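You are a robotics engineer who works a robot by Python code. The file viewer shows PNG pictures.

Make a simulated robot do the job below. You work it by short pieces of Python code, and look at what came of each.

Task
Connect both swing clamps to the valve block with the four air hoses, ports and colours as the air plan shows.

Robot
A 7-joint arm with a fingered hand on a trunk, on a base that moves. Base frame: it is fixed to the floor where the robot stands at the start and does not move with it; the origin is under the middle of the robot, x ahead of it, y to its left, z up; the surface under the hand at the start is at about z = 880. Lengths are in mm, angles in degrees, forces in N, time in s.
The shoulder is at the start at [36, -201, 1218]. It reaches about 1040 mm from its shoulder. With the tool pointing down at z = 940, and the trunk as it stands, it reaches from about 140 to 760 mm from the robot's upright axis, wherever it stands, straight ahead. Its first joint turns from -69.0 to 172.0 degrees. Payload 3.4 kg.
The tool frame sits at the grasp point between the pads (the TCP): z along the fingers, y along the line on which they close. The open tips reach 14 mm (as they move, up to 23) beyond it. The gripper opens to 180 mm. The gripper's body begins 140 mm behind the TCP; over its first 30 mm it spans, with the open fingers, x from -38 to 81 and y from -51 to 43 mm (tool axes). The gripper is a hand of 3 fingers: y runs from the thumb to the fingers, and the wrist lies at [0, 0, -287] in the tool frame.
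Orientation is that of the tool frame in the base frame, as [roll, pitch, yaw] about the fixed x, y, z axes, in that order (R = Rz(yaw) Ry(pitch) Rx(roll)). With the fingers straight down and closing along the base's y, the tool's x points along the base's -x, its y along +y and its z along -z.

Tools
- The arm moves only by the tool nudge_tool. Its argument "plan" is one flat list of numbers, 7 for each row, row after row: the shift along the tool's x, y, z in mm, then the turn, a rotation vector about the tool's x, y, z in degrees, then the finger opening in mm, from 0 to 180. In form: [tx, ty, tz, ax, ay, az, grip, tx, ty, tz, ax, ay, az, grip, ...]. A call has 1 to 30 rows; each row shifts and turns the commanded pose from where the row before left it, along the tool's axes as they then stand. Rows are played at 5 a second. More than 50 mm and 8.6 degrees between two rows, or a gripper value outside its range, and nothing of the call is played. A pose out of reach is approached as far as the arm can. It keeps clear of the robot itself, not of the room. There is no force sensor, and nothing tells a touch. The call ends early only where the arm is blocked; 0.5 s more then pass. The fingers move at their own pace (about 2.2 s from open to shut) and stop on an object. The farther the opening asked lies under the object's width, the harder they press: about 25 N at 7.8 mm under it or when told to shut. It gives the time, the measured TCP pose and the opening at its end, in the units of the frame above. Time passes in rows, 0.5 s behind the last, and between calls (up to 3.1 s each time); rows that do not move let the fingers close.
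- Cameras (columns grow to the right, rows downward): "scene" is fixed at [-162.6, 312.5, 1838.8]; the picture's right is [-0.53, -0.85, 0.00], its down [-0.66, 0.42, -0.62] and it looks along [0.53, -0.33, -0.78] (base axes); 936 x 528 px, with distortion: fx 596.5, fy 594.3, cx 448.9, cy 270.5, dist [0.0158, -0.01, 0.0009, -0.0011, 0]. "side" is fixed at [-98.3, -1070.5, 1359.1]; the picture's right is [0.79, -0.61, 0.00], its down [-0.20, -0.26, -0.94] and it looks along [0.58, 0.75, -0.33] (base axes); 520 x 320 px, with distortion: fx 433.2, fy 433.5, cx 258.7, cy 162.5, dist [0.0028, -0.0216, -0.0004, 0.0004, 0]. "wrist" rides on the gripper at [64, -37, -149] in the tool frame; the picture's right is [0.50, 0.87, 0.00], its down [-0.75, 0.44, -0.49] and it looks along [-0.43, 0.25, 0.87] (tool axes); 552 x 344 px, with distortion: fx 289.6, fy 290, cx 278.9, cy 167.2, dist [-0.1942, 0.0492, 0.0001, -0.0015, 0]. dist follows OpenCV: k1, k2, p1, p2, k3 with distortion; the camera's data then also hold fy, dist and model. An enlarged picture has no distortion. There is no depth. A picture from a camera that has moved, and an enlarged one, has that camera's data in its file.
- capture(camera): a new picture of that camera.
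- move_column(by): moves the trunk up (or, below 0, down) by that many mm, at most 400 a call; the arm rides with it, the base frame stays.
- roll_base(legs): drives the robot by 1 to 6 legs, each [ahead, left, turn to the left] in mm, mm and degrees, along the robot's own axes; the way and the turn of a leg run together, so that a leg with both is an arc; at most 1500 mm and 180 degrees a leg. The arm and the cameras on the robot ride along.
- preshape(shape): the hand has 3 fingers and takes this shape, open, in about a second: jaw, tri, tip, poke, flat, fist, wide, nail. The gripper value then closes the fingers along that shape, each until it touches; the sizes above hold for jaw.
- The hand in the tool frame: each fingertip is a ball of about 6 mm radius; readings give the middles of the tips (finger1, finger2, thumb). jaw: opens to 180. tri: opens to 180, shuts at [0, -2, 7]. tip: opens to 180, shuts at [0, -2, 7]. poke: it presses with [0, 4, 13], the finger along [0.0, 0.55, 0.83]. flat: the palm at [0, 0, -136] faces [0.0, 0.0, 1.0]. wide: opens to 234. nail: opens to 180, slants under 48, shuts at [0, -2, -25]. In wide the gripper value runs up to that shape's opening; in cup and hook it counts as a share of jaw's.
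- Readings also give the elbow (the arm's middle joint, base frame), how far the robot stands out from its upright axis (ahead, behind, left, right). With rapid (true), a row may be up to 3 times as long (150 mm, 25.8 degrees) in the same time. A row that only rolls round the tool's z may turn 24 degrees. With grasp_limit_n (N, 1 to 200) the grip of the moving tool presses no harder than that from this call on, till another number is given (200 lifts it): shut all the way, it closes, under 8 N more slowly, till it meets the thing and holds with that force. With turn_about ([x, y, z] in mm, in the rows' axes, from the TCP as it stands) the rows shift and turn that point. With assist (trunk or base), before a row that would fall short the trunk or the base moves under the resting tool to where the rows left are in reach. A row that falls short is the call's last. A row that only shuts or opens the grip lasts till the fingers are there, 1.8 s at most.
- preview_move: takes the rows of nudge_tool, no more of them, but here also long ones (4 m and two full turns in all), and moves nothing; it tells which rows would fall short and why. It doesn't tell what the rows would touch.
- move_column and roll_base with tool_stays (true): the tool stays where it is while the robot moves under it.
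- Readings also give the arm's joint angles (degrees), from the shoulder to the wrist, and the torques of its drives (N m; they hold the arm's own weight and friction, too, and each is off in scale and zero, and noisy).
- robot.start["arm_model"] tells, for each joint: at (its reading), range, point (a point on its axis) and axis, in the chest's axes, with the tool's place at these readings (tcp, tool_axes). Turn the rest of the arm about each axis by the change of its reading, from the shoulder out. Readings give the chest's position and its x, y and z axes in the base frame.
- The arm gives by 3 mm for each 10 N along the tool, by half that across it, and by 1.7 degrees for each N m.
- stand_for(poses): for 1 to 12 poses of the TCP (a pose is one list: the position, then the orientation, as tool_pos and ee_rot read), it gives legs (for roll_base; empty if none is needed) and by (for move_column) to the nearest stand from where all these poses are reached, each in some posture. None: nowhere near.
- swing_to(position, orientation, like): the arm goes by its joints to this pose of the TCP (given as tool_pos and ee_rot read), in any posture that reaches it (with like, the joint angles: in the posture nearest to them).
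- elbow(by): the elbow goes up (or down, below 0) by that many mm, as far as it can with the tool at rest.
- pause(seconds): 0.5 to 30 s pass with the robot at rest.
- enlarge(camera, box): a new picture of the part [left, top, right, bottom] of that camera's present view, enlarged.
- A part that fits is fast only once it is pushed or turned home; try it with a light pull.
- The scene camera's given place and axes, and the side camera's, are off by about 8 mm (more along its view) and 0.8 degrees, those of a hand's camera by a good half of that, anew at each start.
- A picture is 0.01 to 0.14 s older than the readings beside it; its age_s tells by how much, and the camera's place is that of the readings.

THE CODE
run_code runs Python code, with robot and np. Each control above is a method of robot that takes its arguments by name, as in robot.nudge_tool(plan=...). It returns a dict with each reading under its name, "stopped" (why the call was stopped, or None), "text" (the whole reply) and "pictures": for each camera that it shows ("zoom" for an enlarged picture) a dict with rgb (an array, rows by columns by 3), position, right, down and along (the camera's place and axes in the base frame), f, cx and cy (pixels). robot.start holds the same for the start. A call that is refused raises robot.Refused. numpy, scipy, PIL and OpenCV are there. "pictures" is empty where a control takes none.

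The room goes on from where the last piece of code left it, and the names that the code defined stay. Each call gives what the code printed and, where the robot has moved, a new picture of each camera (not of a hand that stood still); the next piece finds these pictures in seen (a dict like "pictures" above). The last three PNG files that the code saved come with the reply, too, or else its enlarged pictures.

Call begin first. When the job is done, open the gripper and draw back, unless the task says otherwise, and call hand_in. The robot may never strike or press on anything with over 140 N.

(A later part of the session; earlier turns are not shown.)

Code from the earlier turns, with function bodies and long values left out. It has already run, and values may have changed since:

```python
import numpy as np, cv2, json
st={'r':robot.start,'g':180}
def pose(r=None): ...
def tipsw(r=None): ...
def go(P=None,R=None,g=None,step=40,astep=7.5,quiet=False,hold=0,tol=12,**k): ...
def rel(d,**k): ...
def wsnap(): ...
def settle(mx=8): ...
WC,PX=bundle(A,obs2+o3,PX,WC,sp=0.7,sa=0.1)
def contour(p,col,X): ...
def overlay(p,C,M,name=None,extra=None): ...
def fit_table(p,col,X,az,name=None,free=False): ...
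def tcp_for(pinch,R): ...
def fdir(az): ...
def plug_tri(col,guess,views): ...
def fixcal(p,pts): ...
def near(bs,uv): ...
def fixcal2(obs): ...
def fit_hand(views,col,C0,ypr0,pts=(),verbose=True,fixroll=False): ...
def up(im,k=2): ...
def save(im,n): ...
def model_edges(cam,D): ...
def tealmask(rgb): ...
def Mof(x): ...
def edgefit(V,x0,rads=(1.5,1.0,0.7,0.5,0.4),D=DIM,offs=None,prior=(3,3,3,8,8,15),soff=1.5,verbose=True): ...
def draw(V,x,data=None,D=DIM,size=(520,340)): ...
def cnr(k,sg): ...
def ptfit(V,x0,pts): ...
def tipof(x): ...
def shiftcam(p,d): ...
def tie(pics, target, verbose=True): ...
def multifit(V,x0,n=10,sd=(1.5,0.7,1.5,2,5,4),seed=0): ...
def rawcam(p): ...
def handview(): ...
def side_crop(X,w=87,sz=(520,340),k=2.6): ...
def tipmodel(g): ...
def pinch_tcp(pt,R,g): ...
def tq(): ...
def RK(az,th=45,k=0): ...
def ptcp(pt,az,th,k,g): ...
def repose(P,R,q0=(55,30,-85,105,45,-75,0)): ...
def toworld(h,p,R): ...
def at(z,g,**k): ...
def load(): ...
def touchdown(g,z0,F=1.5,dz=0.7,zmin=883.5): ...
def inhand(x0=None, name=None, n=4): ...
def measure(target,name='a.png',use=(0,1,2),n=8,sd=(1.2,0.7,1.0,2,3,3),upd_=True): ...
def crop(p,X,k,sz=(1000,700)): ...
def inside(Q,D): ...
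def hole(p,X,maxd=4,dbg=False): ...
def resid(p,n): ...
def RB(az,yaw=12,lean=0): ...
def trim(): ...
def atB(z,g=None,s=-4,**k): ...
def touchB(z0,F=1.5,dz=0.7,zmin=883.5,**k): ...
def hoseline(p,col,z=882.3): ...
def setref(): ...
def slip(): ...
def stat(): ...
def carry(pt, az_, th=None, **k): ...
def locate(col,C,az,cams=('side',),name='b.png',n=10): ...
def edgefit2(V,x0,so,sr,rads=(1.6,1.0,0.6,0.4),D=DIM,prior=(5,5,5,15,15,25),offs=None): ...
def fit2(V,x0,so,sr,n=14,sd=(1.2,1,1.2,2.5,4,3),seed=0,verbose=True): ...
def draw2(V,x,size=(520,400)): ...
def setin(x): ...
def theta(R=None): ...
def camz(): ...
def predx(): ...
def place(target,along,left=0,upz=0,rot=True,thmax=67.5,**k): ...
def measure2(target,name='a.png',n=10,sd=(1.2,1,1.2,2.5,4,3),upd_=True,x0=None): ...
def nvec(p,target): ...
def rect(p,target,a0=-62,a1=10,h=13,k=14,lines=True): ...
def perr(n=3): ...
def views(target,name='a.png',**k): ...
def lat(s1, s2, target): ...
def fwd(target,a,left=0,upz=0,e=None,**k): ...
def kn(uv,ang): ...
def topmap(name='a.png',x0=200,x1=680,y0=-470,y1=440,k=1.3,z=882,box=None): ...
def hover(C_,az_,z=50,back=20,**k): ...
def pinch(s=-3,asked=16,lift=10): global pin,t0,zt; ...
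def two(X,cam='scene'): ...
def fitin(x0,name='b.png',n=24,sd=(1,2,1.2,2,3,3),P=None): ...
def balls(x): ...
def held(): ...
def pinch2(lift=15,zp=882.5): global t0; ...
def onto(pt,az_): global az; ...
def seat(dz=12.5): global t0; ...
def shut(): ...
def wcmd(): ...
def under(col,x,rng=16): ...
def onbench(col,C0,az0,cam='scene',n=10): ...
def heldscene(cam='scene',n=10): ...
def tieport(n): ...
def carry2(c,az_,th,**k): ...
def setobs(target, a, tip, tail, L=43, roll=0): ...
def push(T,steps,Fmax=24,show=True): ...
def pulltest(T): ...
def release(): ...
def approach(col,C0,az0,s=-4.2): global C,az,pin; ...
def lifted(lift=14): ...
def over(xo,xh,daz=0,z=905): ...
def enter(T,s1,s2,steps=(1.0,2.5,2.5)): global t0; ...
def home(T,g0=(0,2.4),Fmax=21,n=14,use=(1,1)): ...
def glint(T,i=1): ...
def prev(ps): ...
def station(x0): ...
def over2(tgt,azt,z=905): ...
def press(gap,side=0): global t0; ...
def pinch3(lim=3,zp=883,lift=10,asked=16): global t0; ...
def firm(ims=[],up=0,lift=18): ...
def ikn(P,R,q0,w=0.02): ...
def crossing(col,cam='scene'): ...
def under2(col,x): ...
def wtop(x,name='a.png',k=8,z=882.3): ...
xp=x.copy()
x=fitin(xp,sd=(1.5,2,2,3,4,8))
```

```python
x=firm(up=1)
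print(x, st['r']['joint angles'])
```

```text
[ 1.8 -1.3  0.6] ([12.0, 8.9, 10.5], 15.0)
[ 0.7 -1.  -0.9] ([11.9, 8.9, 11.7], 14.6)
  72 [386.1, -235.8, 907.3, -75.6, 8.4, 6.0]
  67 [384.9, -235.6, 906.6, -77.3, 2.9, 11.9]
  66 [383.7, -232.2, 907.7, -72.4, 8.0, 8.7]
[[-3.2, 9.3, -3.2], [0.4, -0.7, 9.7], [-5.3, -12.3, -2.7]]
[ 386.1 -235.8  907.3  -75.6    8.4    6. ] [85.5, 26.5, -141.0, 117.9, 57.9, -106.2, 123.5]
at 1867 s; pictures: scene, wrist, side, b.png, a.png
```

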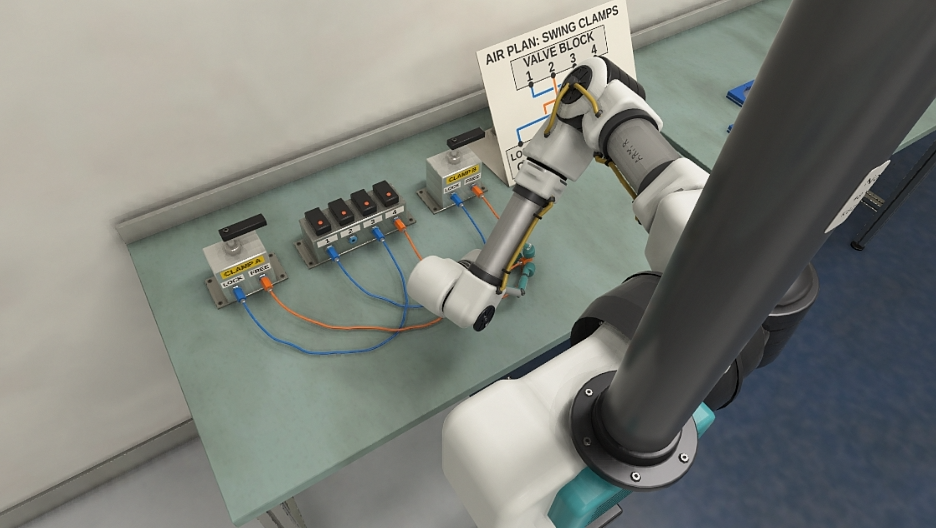

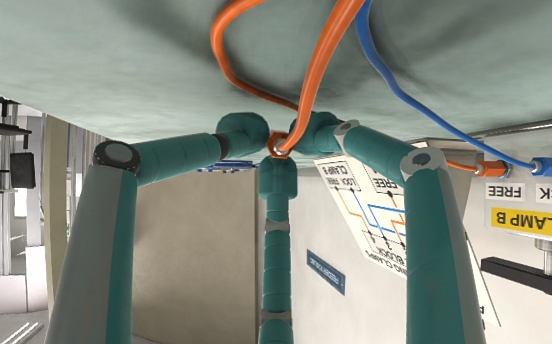

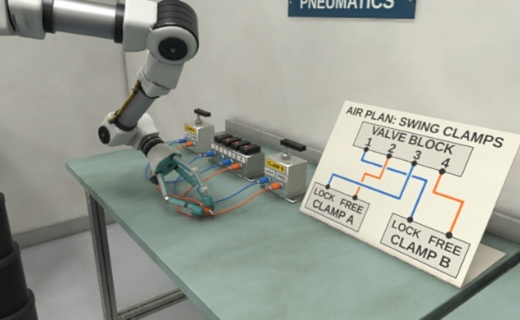

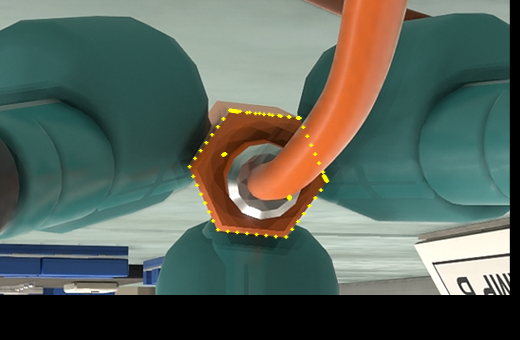

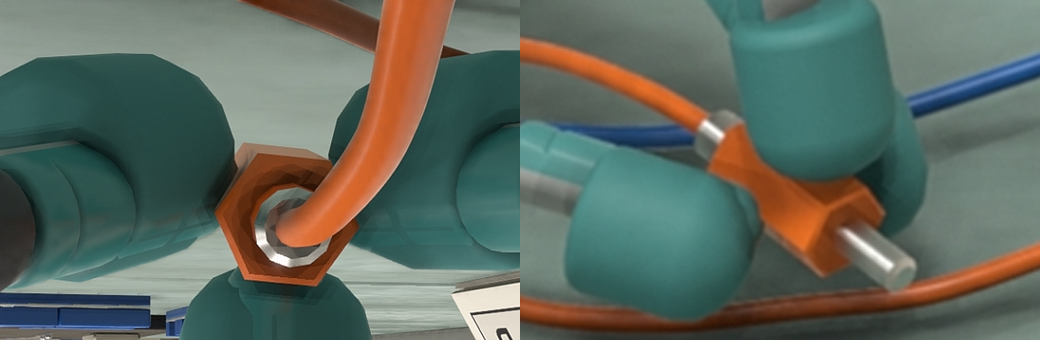

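```python
T='V2'
prev([([395,-225,945],RK(-68,46,1)),([450,-150,970],RK(-40,43,1)),([495,-40,980],RK(-15,48,1)),([520,30,975],RK(0,58,1)),([525,35,940],RK(0,66,1)),([585,35,923],RK(2,69,1))])
q=st['r']['joint angles']
for P,a,th in [([395,-225,945],-68,46),([450,-150,970],-40,43),([495,-40,980],-15,48),([520,30,975],0,58),([525,35,940],0,66),([585,35,923],2,69)]:
    q=ikn(P,RK(a,th,1),q); print(np.round(q))
```

```text
every row is in reach
fingertips at the last pose, as now bent (base frame): [[590.0, 47.0, 917.0], [594.0, 36.0, 930.0], [589.0, 25.0, 916.0]]
[  94.   37. -143.  128.   49.  -95.  112.]
[  97.   37. -144.  131.   32.  -87.   92.]
[  95.   30. -144.  128.   17.  -82.   81.]
[  88.   27. -144.  121.   -2.  -81.   76.]
[  78.   24. -144.  111.  -12.  -86.   80.]
[  78.   23. -144.   99.  -15.  -77.   82.]
at 1867 s; pictures: scene, wrist, side
```

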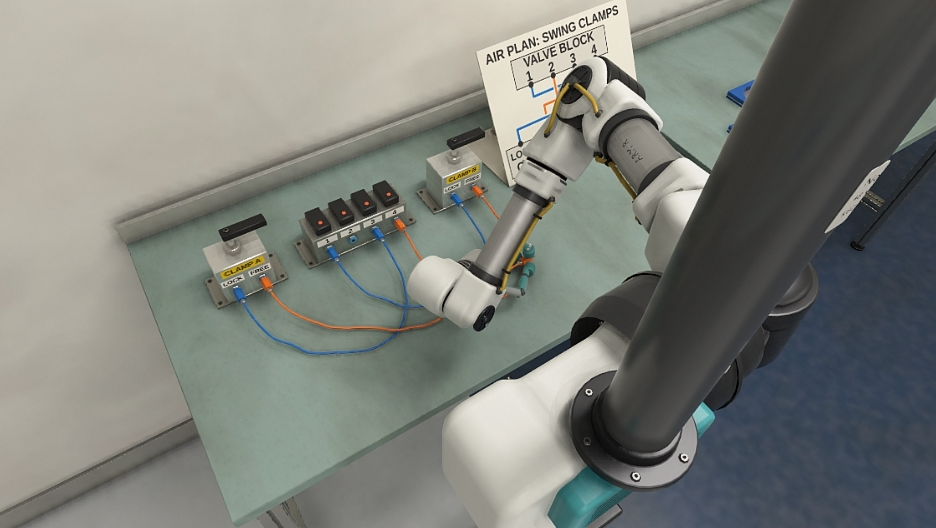

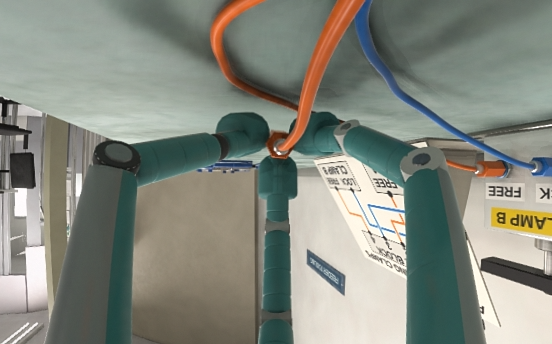

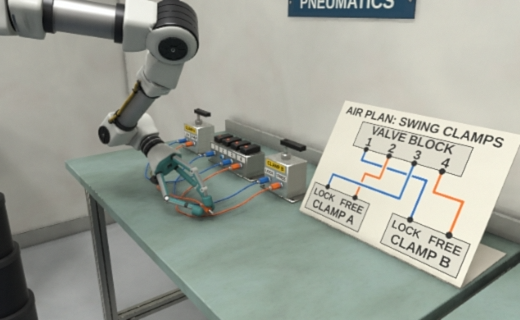

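```python
carry2([395,-228,945],-66,48,step=8,astep=4)
carry2([440,-170,965],-35,46,step=12,astep=5)
carry2([480,-70,975],-12,50,step=15,astep=5)
topmap('a.png',box=[180,160,700,500])
```

```text
[ 395 -228  945] -66 ([11.9, 8.9, 11.7], 14.6) [92.0, 39.0, -138.0, 131.0, 47.0, -103.0, 111.0] 996
[ 440 -170  965] -35 ([11.9, 8.9, 11.7], 14.5) [81.0, 50.0, -130.0, 135.0, 16.0, -98.0, 78.0] 1022
[480 -70 975] -12 ([11.9, 8.9, 11.7], 14.5) [74.0, 47.0, -124.0, 132.0, 2.0, -89.0, 60.0] 1020
at 1875 s; pictures: scene, wrist, side, a.png
```

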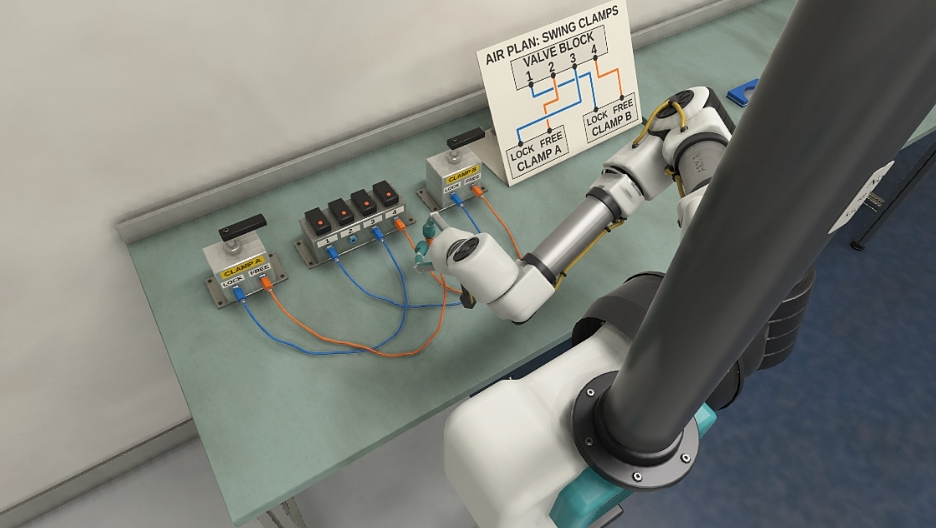

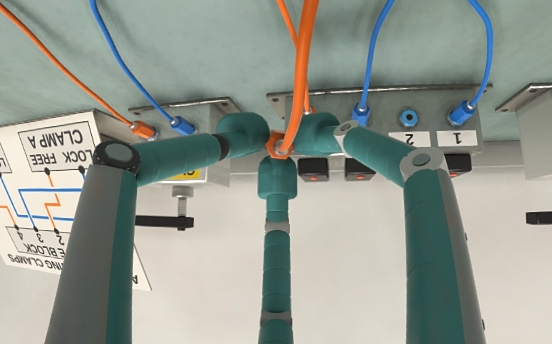

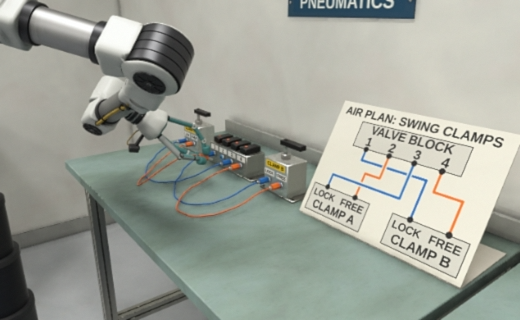

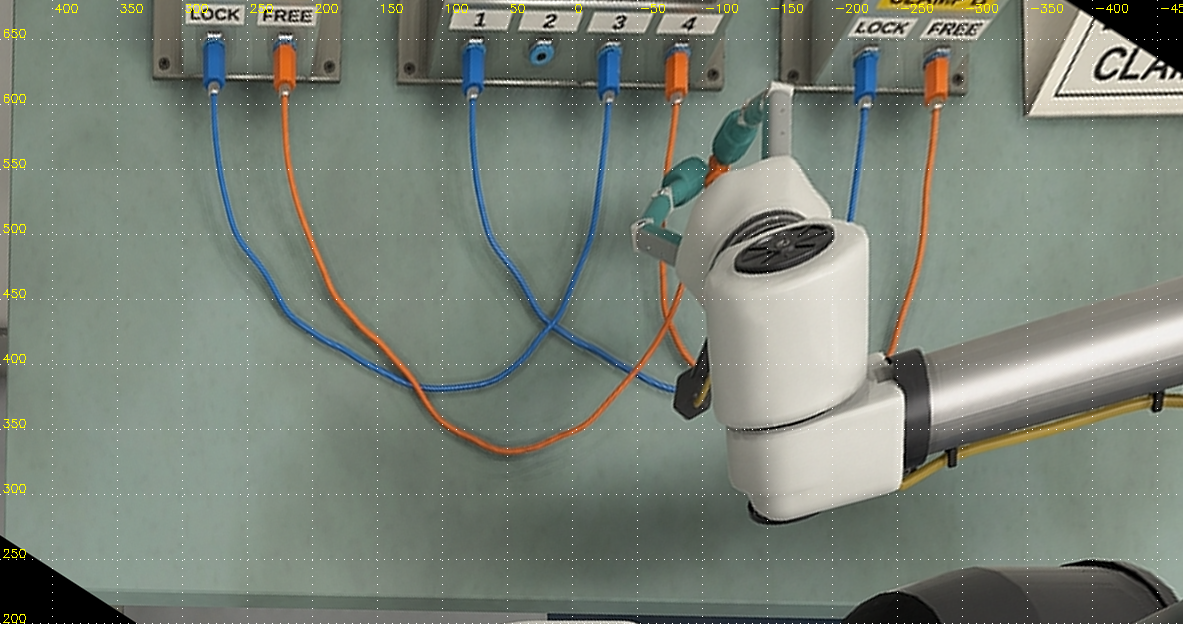

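```python
carry2([515,32,972],0,60,step=12,astep=5)
place(T,-55,upz=20,step=8,thmax=68)
settle()
print(theta(st['cmd'][1]), held(), camz(), st['r']['elbow'])
x=fitin(predx()); print(balls(x))
place(T,-26,upz=4,step=6,thmax=68)
settle()
views(T)
```

```text
[515  32 972] 0 ([11.9, 8.9, 11.7], 14.6) [71.0, 36.0, -125.0, 122.0, -10.0, -86.0, 58.0] 987
at [516.1  34.3 943.9] err [ 0.7 -0.2  0.3] [-0.3  0.  -0.2] q [  64.   32. -124.  113.  -19.  -89.   62.] gap 14.6
  rest 1 [516.2  34.4 943.8] err [ 0.8 -0.1  0.2] [-0.2  0.1 -0.2] tq [18.27, 0.92, 6.77, 4.55, -0.97, -0.28, 0.0]
66.39375675716357 ([11.9, 8.9, 11.7], 14.6) 935.3655378496385 [256.9, -278.5, 1205.8]
  85 [524.3, 36.1, 940.7, 0.4, -2.7, 5.7]
  84 [524.4, 36.1, 940.7, 0.4, -2.7, 5.7]
  67 [524.4, 35.3, 941.8, -3.4, -7.6, 5.7]
[[-3.2, 9.2, -4.0], [0.7, -0.9, 8.8], [-6.0, -12.3, -3.4]]
at [545.1  33.5 928.4] err [ 0.7 -0.4  0.8] [-0.2  0.1 -0.2] q [  64.   31. -123.  107.  -18.  -84.   63.] gap 14.6
  rest 1 [545.3  33.1 928.2] err [ 0.9 -0.8  0.6] [-0.2  0.1 -0.2] tq [18.95, 0.92, 6.99, 4.03, -0.93, -0.33, -0.01]
at 1889 s; pictures: scene, wrist, side, b.png, a.png
```

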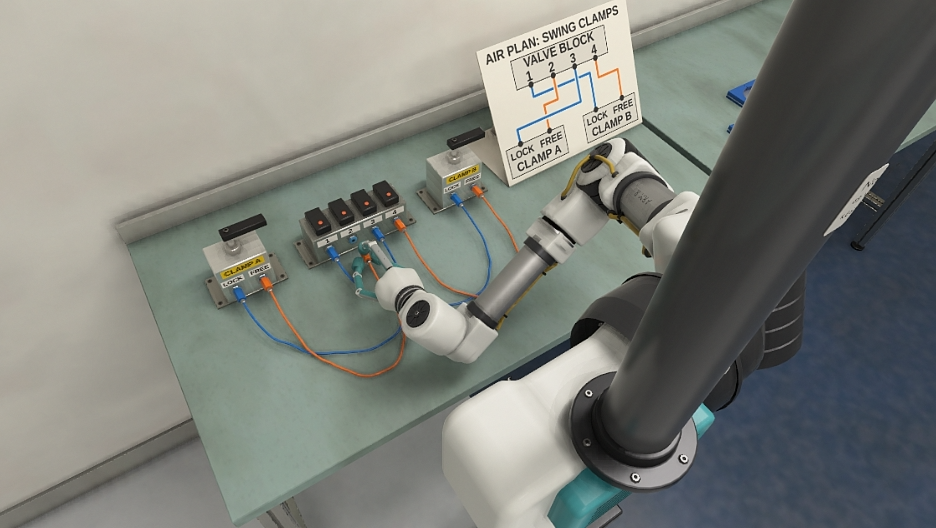

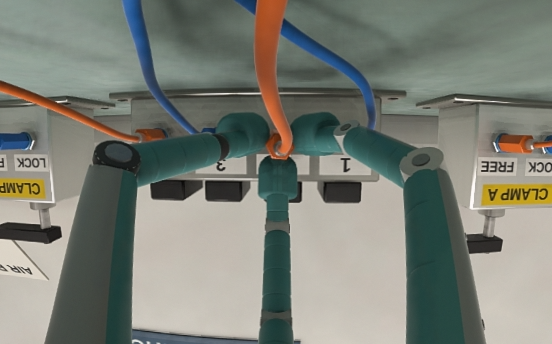

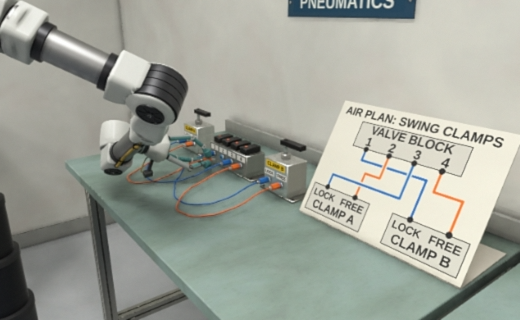

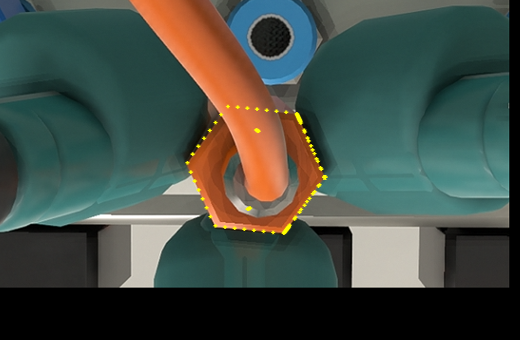

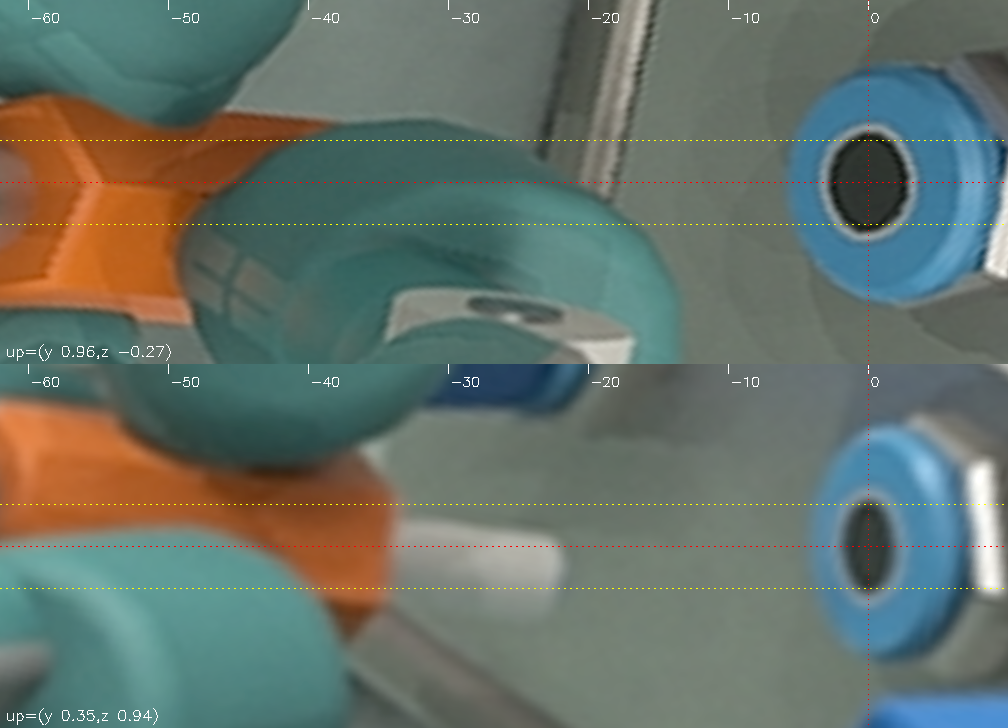

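```python
x=setobs(T,-23.5,(-4.6,-2.4),(-0.8,3.2),roll=5)
place(T,-12,step=3,thmax=69)
settle()
print(held(),camz(),theta(st['cmd'][1]))
views(T); print(glint(T,0),glint(T,1))
```

```text
tip [-23.5  -5.   -0.7] yaw err -6.8 nose down 5.4
at [556.4  34.4 926.6] err [ 1.   0.1 -0. ] [-0.4 -0.2 -0.1] q [  62.   35. -122.  104.  -27.  -75.   63.] gap 14.0
  rest 1 [556.4  34.1 926.6] err [ 1.  -0.2 -0. ] [-0.3 -0.2  0. ] tq [18.88, 1.9, 6.84, 3.93, -0.8, -0.35, 0.02]
([11.9, 8.9, 11.7], 14.7) 910.7325497083333 69.01184203326613
(-55.9, -0.6) (-58.0, 3.7)
at 1894 s; pictures: scene, wrist, side, a.png
```

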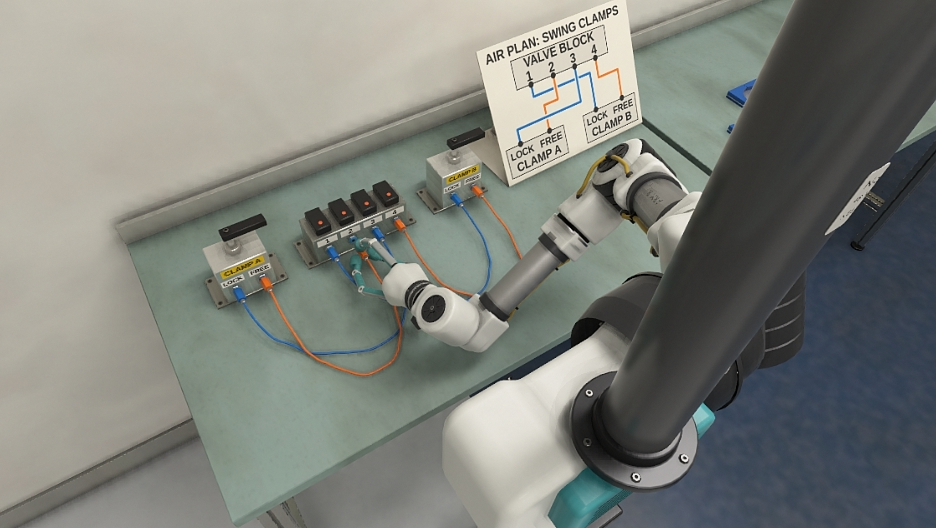

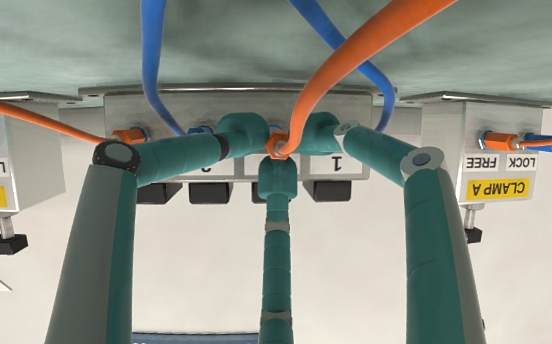

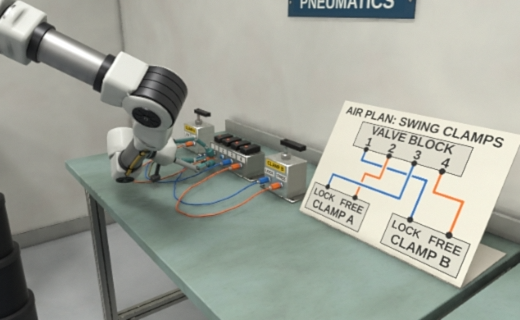

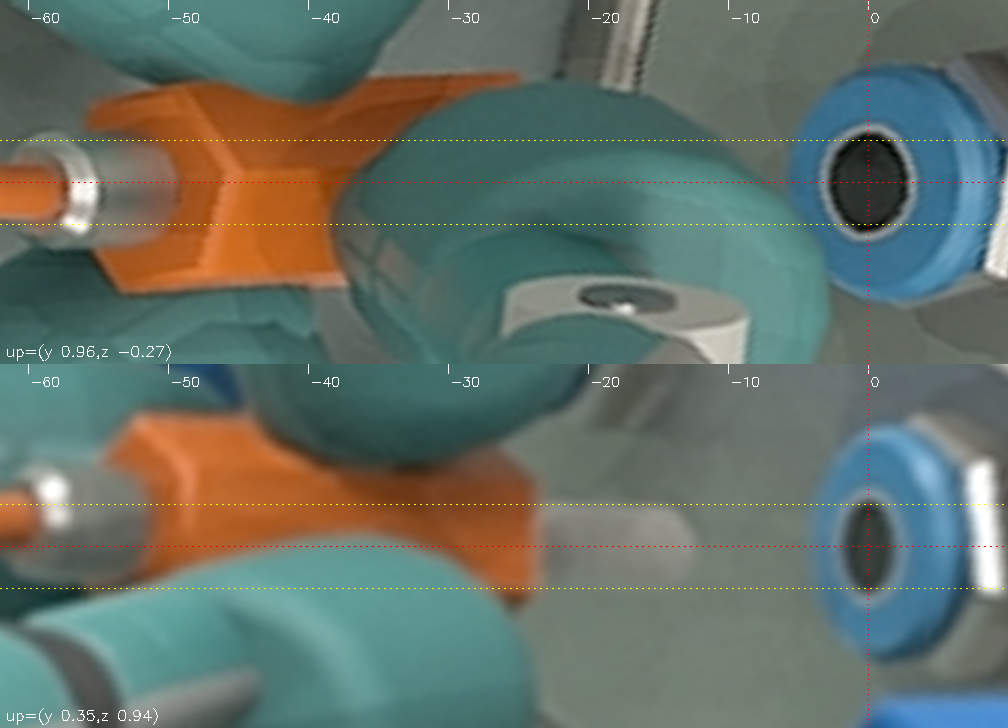

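```python
x=setobs(T,-13.6,(0.8,-0.1),(-0.6,1.6),roll=5)
place(T,-9,step=3,thmax=69)
place(T,-4,step=1.5,rot=False)
settle()
print(held(),camz())
views(T); print(glint(T,0),glint(T,1))
```

```text
tip [-13.6   0.7  -0.4] yaw err 1.1 nose down 2.8
at [561.9  33.7 927. ] err [ 1.9 -0.5  0. ] [-0.2 -0.1  0.1] q [  62.   34. -122.  103.  -26.  -76.   63.] gap 14.6
at [565.2  34.1 925.5] err [ 0.2  0.  -1.5] [-0.2 -0.1  0.1] q [  62.   34. -122.  103.  -26.  -75.   63.] gap 14.7
  rest 1 [565.1  33.9 925.4] err [ 0.1 -0.2 -1.6] [-0.2 -0.1  0.1] tq [19.15, 1.51, 7.06, 3.78, -0.83, -0.33, -0.01]
([12.6, 9.4, 11.7], 14.5) 911.125960763665
(-46.7, -0.9) (-49.3, 4.2)
at 1900 s; pictures: scene, wrist, side, a.png
```

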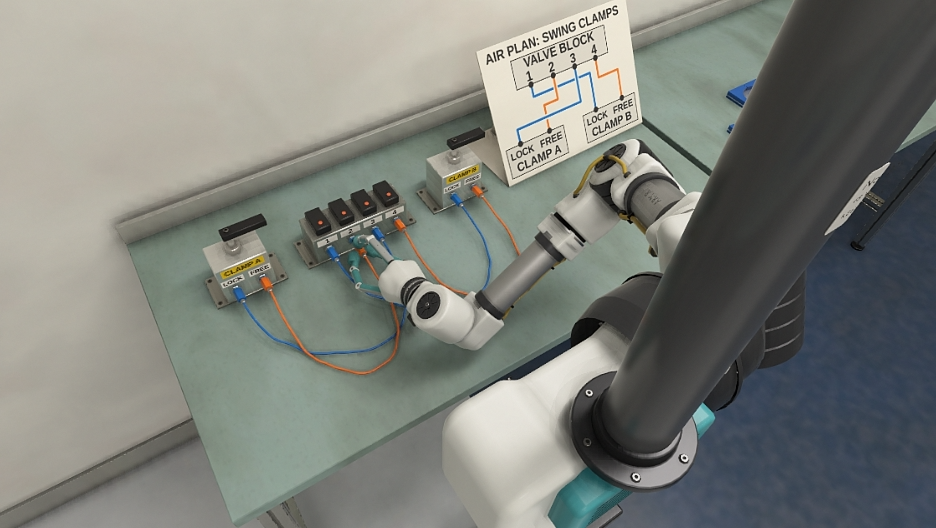

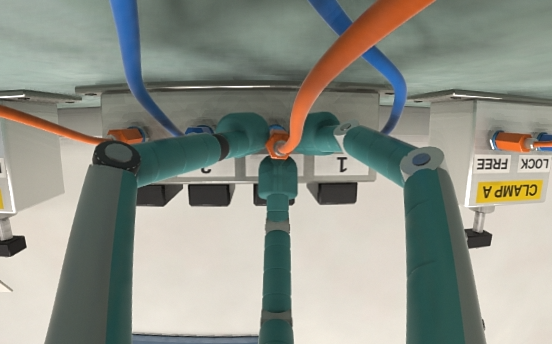

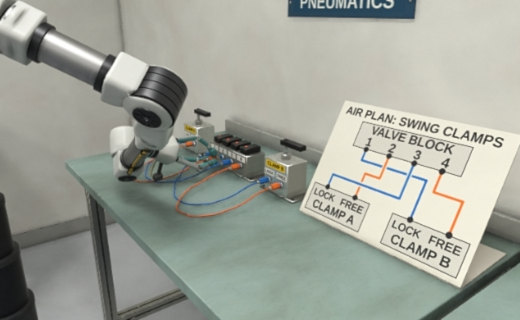

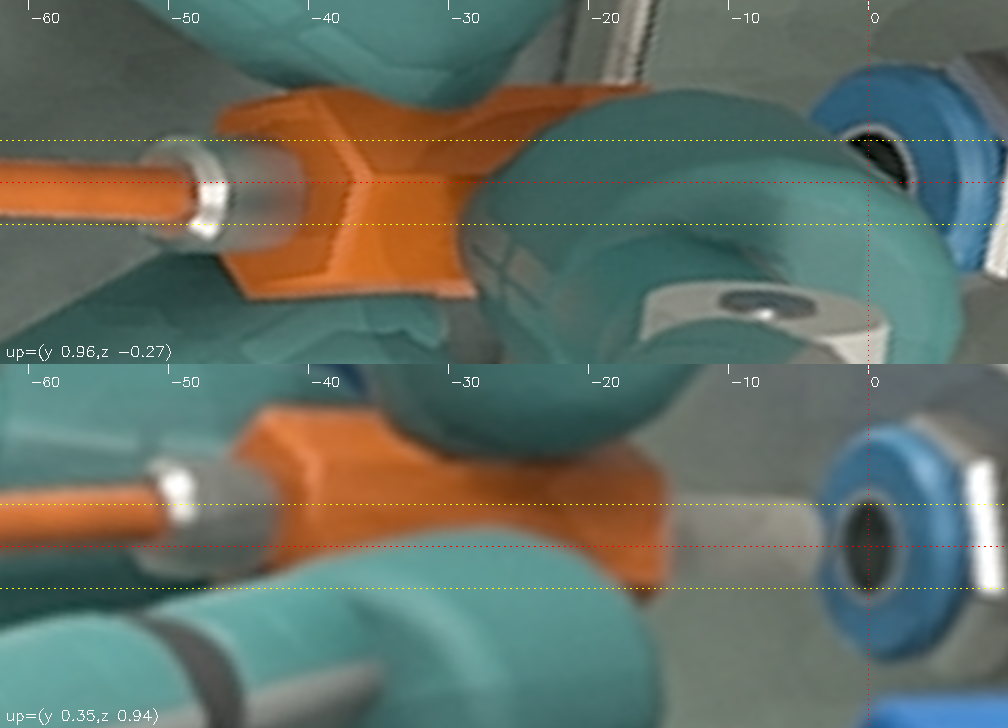

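```python
enter(T,0.45,-0.2,steps=(1.5,2.5,2.5))
```

```text
(-44.8, 0.0) (-48.2, 5.0)
[-0.2 -0.1  0.1] ([12.6, 9.4, 11.7], 14.5) (-43.5, -0.5) (-46.2, 4.4)
[-0.3 -0.1  0.4] ([12.6, 9.4, 11.7], 14.9) (-40.5, -0.6) (-42.7, 3.8)
at 1904 s; pictures: scene, wrist, side, a.png
```

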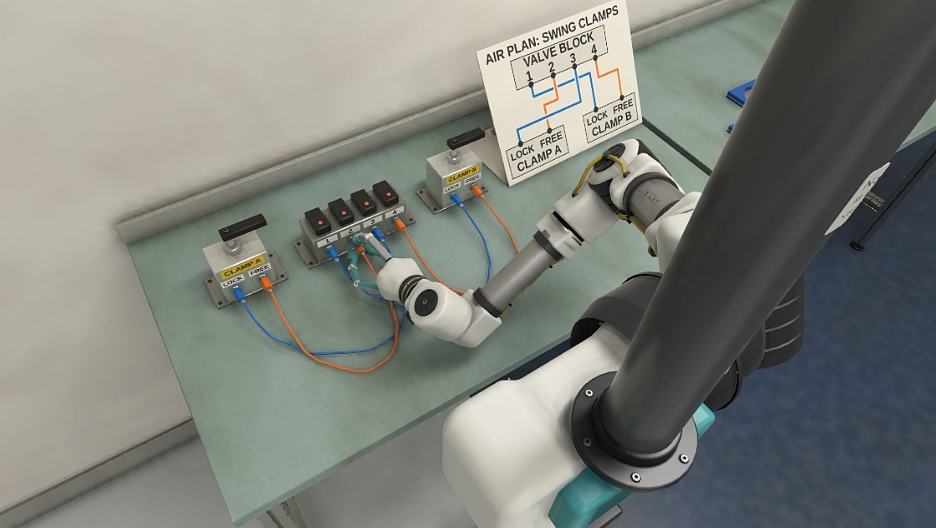

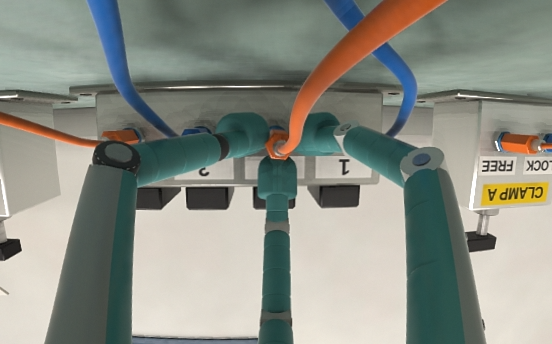

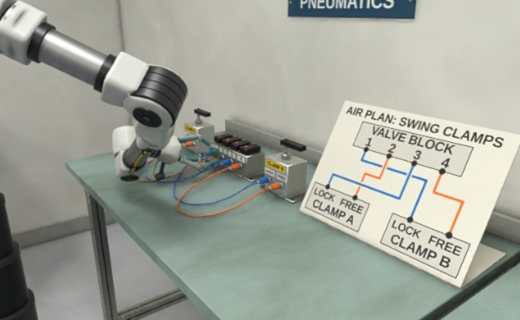

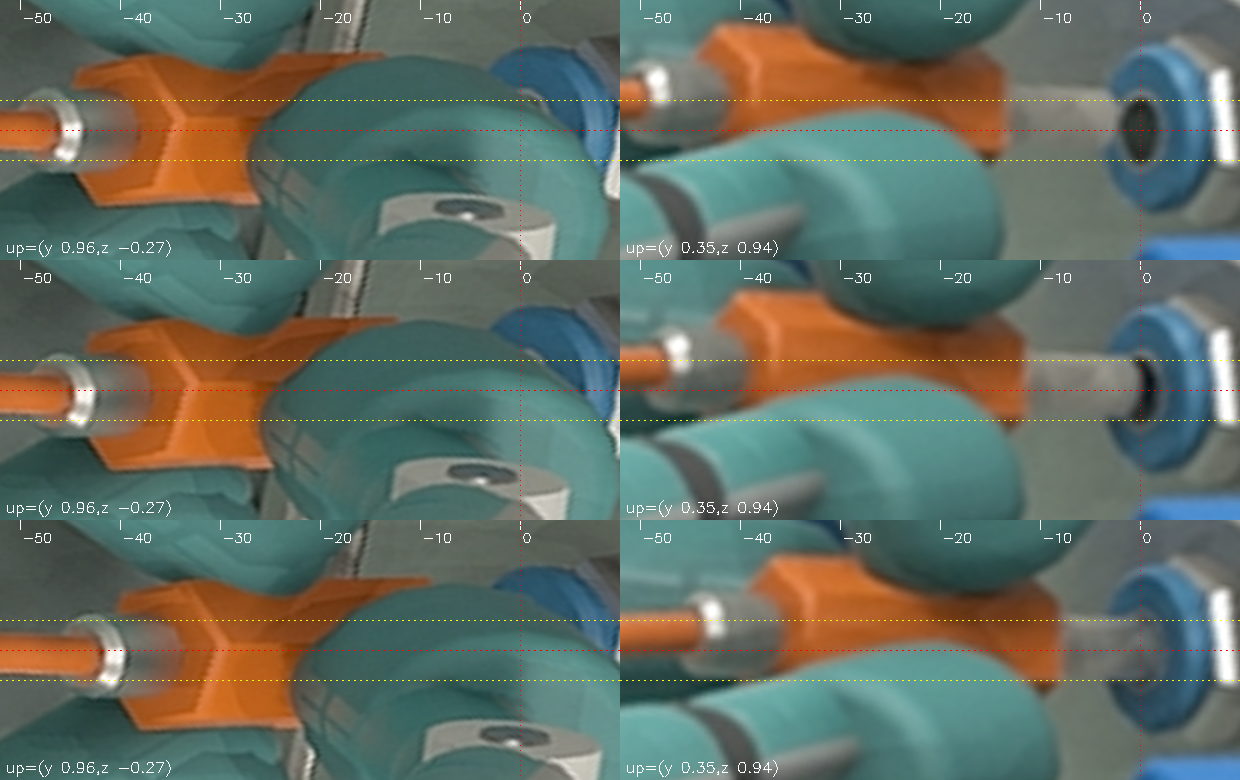

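```python
home(T,g0=(0,2.5))
```

```text
0 [-0.  -0.1 -0.7] [-1.1 -0.3  0.9] 15.0 (-40.1, 0.1) (-43.2, 4.4)
1 [-0.  -0.2 -0.6] [-4.7 -0.2  3.2] 15.4 (-38.9, -0.1) (-41.3, 3.7)
2 [-0.  -0.1 -0.4] [-5.1 -0.4  3.7] 15.6 (-36.3, 0.3) (-39.0, 3.8)
3 [-0.  -0.2 -0.4] [-5.8 -0.3  3.6] 15.6 (-35.6, 0.4) (-38.4, 3.7)
4 [-0.  -0.2 -0.4] [-8.4 -0.8  4. ] 15.7 (-34.6, 0.7) (-37.6, 3.7)
5 [-0.  -0.3 -0.3] [-10.2  -0.5   4. ] 15.6 (-34.1, 0.5) (-36.8, 3.5)
6 [-0.  -0.3 -0.3] [-13.6  -1.5   4.9] 15.6 (-33.6, 0.9) (-36.4, 3.5)
7 [-0.  -0.4 -0.2] [-16.5  -1.7   5.5] 15.6 (-33.2, 0.8) (-36.0, 3.5)
8 [-0.  -0.4 -0.2] [-13.6  -0.2   5. ] 15.9 (-29.6, 0.1) (-31.6, 3.0)
9 [-0.  -0.1 -0.2] [-16.2  -0.9   6.5] 16.1 (-29.9, 0.2) (-31.6, 2.5)
10 [-0.  -0.1  0. ] [-19.3  -0.7   7.3] 16.3 (-30.2, 0.1) (-31.5, 2.1)
at 1917 s; pictures: scene, wrist, side, a.png
```

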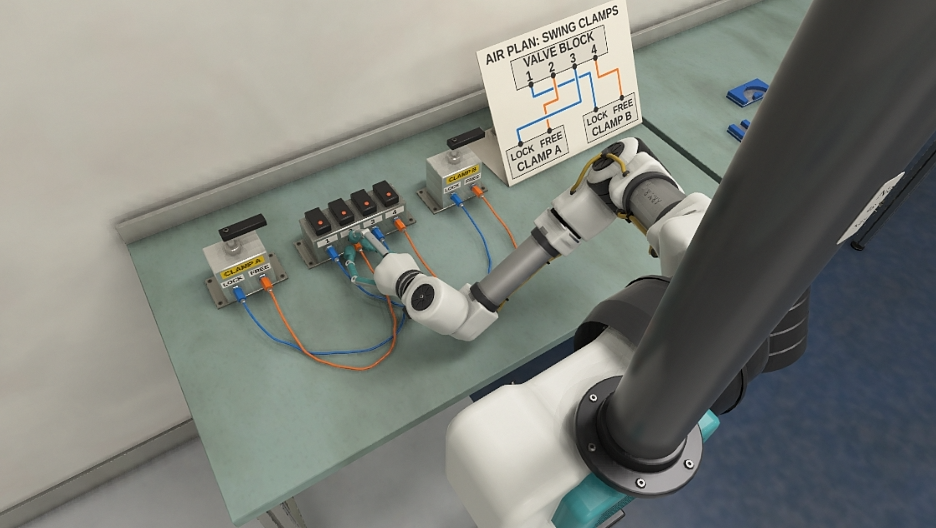

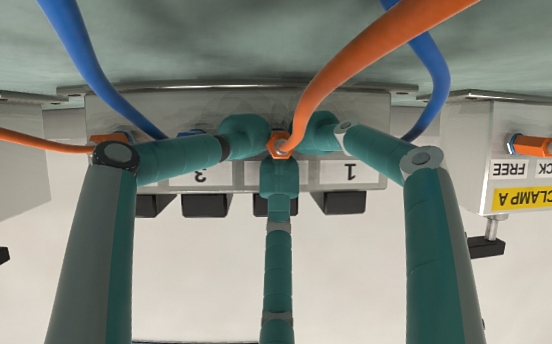

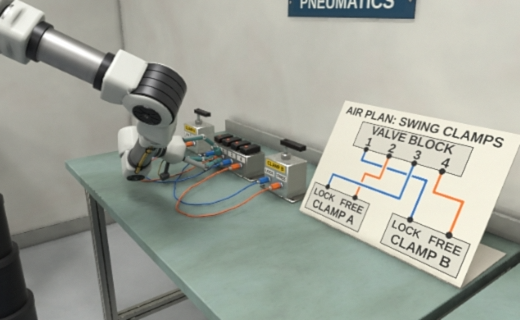

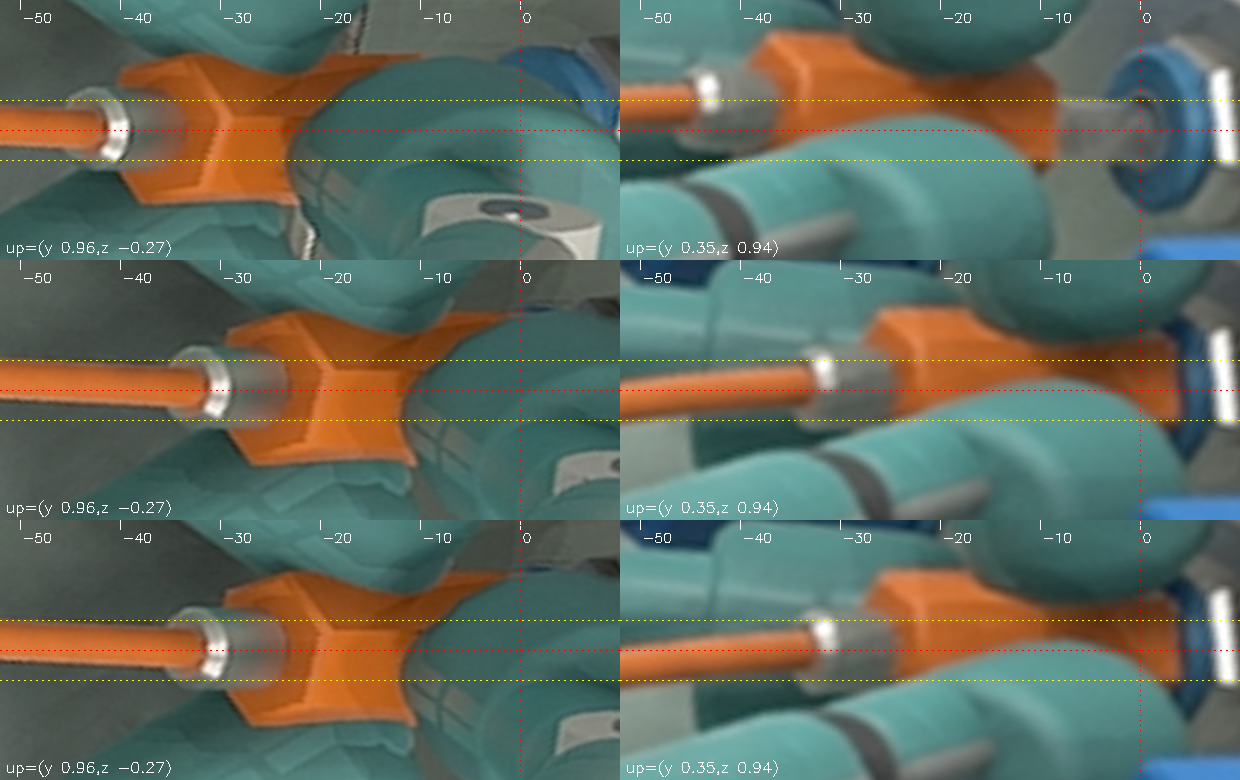

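```python
g=pulltest(T); print(g)
if g>-33:
    release()
    print(pose()[0], st['r']['joint angles'])
```

```text
pull [ 6.3  3.8 -0.1] (-29.8, -1.1) (-30.9, 2.7)
-30.9
[2.2 3.2 0.5]
[ 1.5  0.4 -0.2]
[ 0.1 -0.2  0.1]
at [ 531.8   33.3 1013.4] err [ 1.3  0.5 -1. ] [-0.3 -0.1 -0.1] q [  68.   39. -120.  120.  -22.  -83.   55.] gap 29.4
[ 531.8   33.3 1013.4] [67.5, 39.0, -120.4, 119.8, -21.6, -83.2, 54.9]
at 1930 s; pictures: scene, wrist, side, 2965_zoom.png, 2967_zoom.png
```

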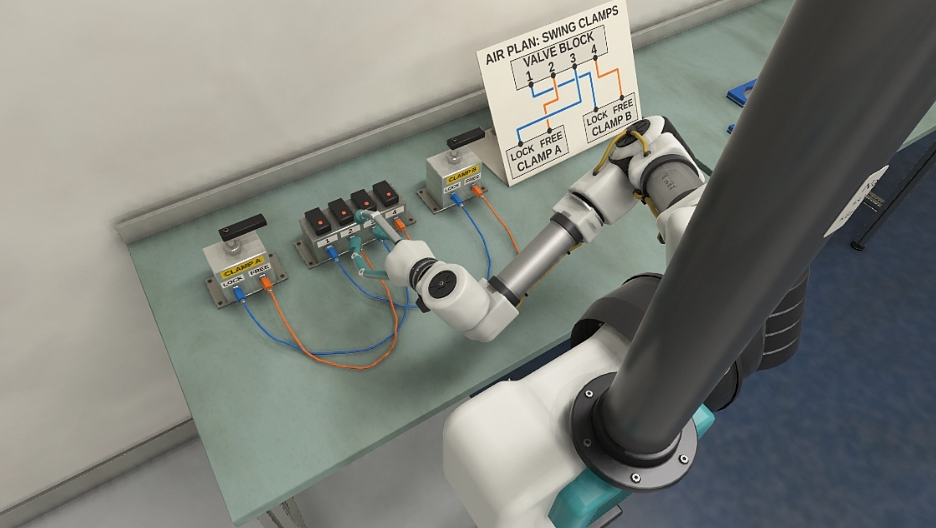

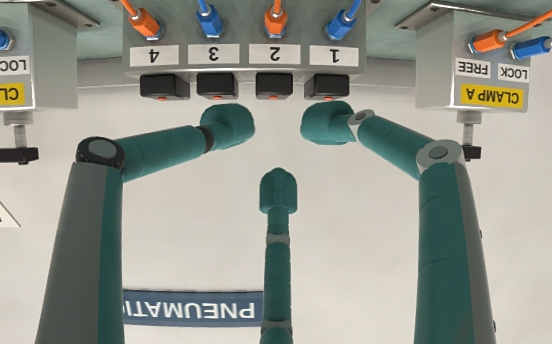

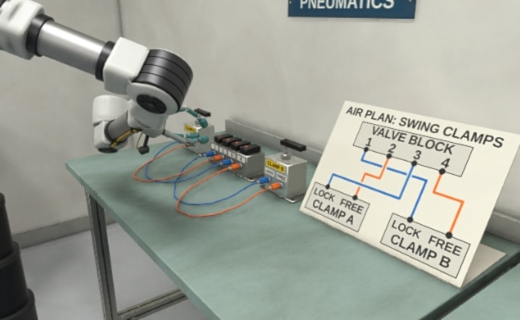

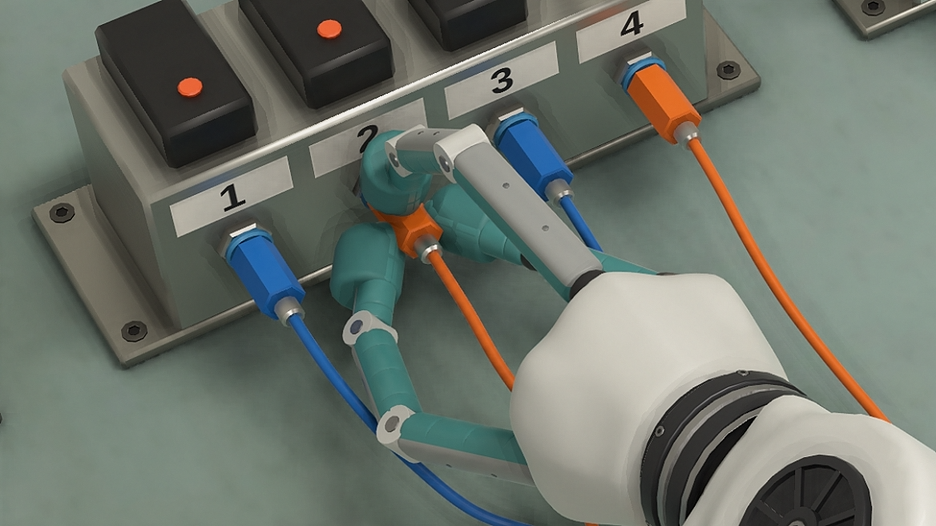

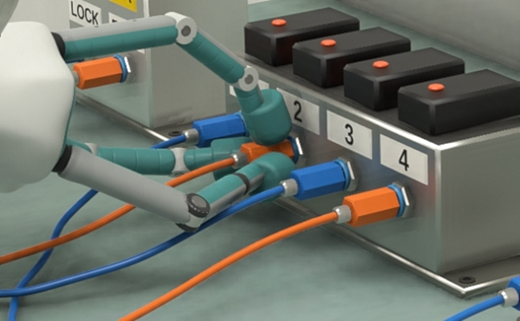

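```python
go([480,0,1070],RK(-5,45,1),g=40,step=20,astep=5)
go([450,-200,1070],RK(-20,35,1),g=60,step=25,astep=5)
go([400,-400,1070],RK(-35,30,1),g=120,step=25,astep=5,hold=6,grasp_limit_n=200)
print(st['r']['elbow'], st['r']['finger_gap'])
topmap('b.png',box=[180,160,700,500],x0=280,x1=700,y0=-340,y1=360,k=1.6)
ims=[]
for T_ in ['AL','AF','V1','V2','V3','V4','BL','BF']:
    if T_ in PX:
        v=views(T_,name=None) if False else views(T_,a0=-52,k=10)
        print(T_, glint(T_,0), glint(T_,1)); ims.append(v)
print(list(PX), type(ims[0]), getattr(ims[0],'shape',None))
```

```text
at [ 478.5    0.2 1069.9] err [-1.5  0.2 -0.1] [-0.4 -0.4  0.2] q [  77.   43. -107.  139.   20.  -94.   46.] gap 39.0
at [ 449.5 -198.3 1069.2] err [-0.5  1.7 -0.8] [ 0.1 -0.2 -0. ] q [  79.   71. -101.  143.   35.  -84.   38.] gap 58.8
at [ 400.6 -400.3 1070.4] err [ 0.6 -0.3  0.4] [-0.1 -0.4  0.1] q [ 78.  95. -95. 136.  47. -73.  25.] gap 121.8
[-43.4, -481.1, 1371.4] 121.8
AL (-30.3, -0.8) (-31.5, 1.8)
AF (-30.8, -1.3) (-31.6, 1.4)
V1 (-30.1, -0.2) (-31.5, 1.9)
V2 (-31.0, -2.8) (-30.8, 1.4)
V3 (-31.4, -1.6) (-26.1, 6.5)
V4 (-31.1, -1.6) (-31.5, -6.4)
BL (-31.6, -2.2) (-31.4, 1.4)
BF (-31.3, -2.3) (-31.0, 1.7)
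['AF', 'AL', 'BF', 'BL', 'D1', 'D2', 'D3', 'D4', 'V1', 'V2', 'V3', 'V4'] <class 'list'> None
at 1940 s; pictures: scene, wrist, side, b.png, a.png
```

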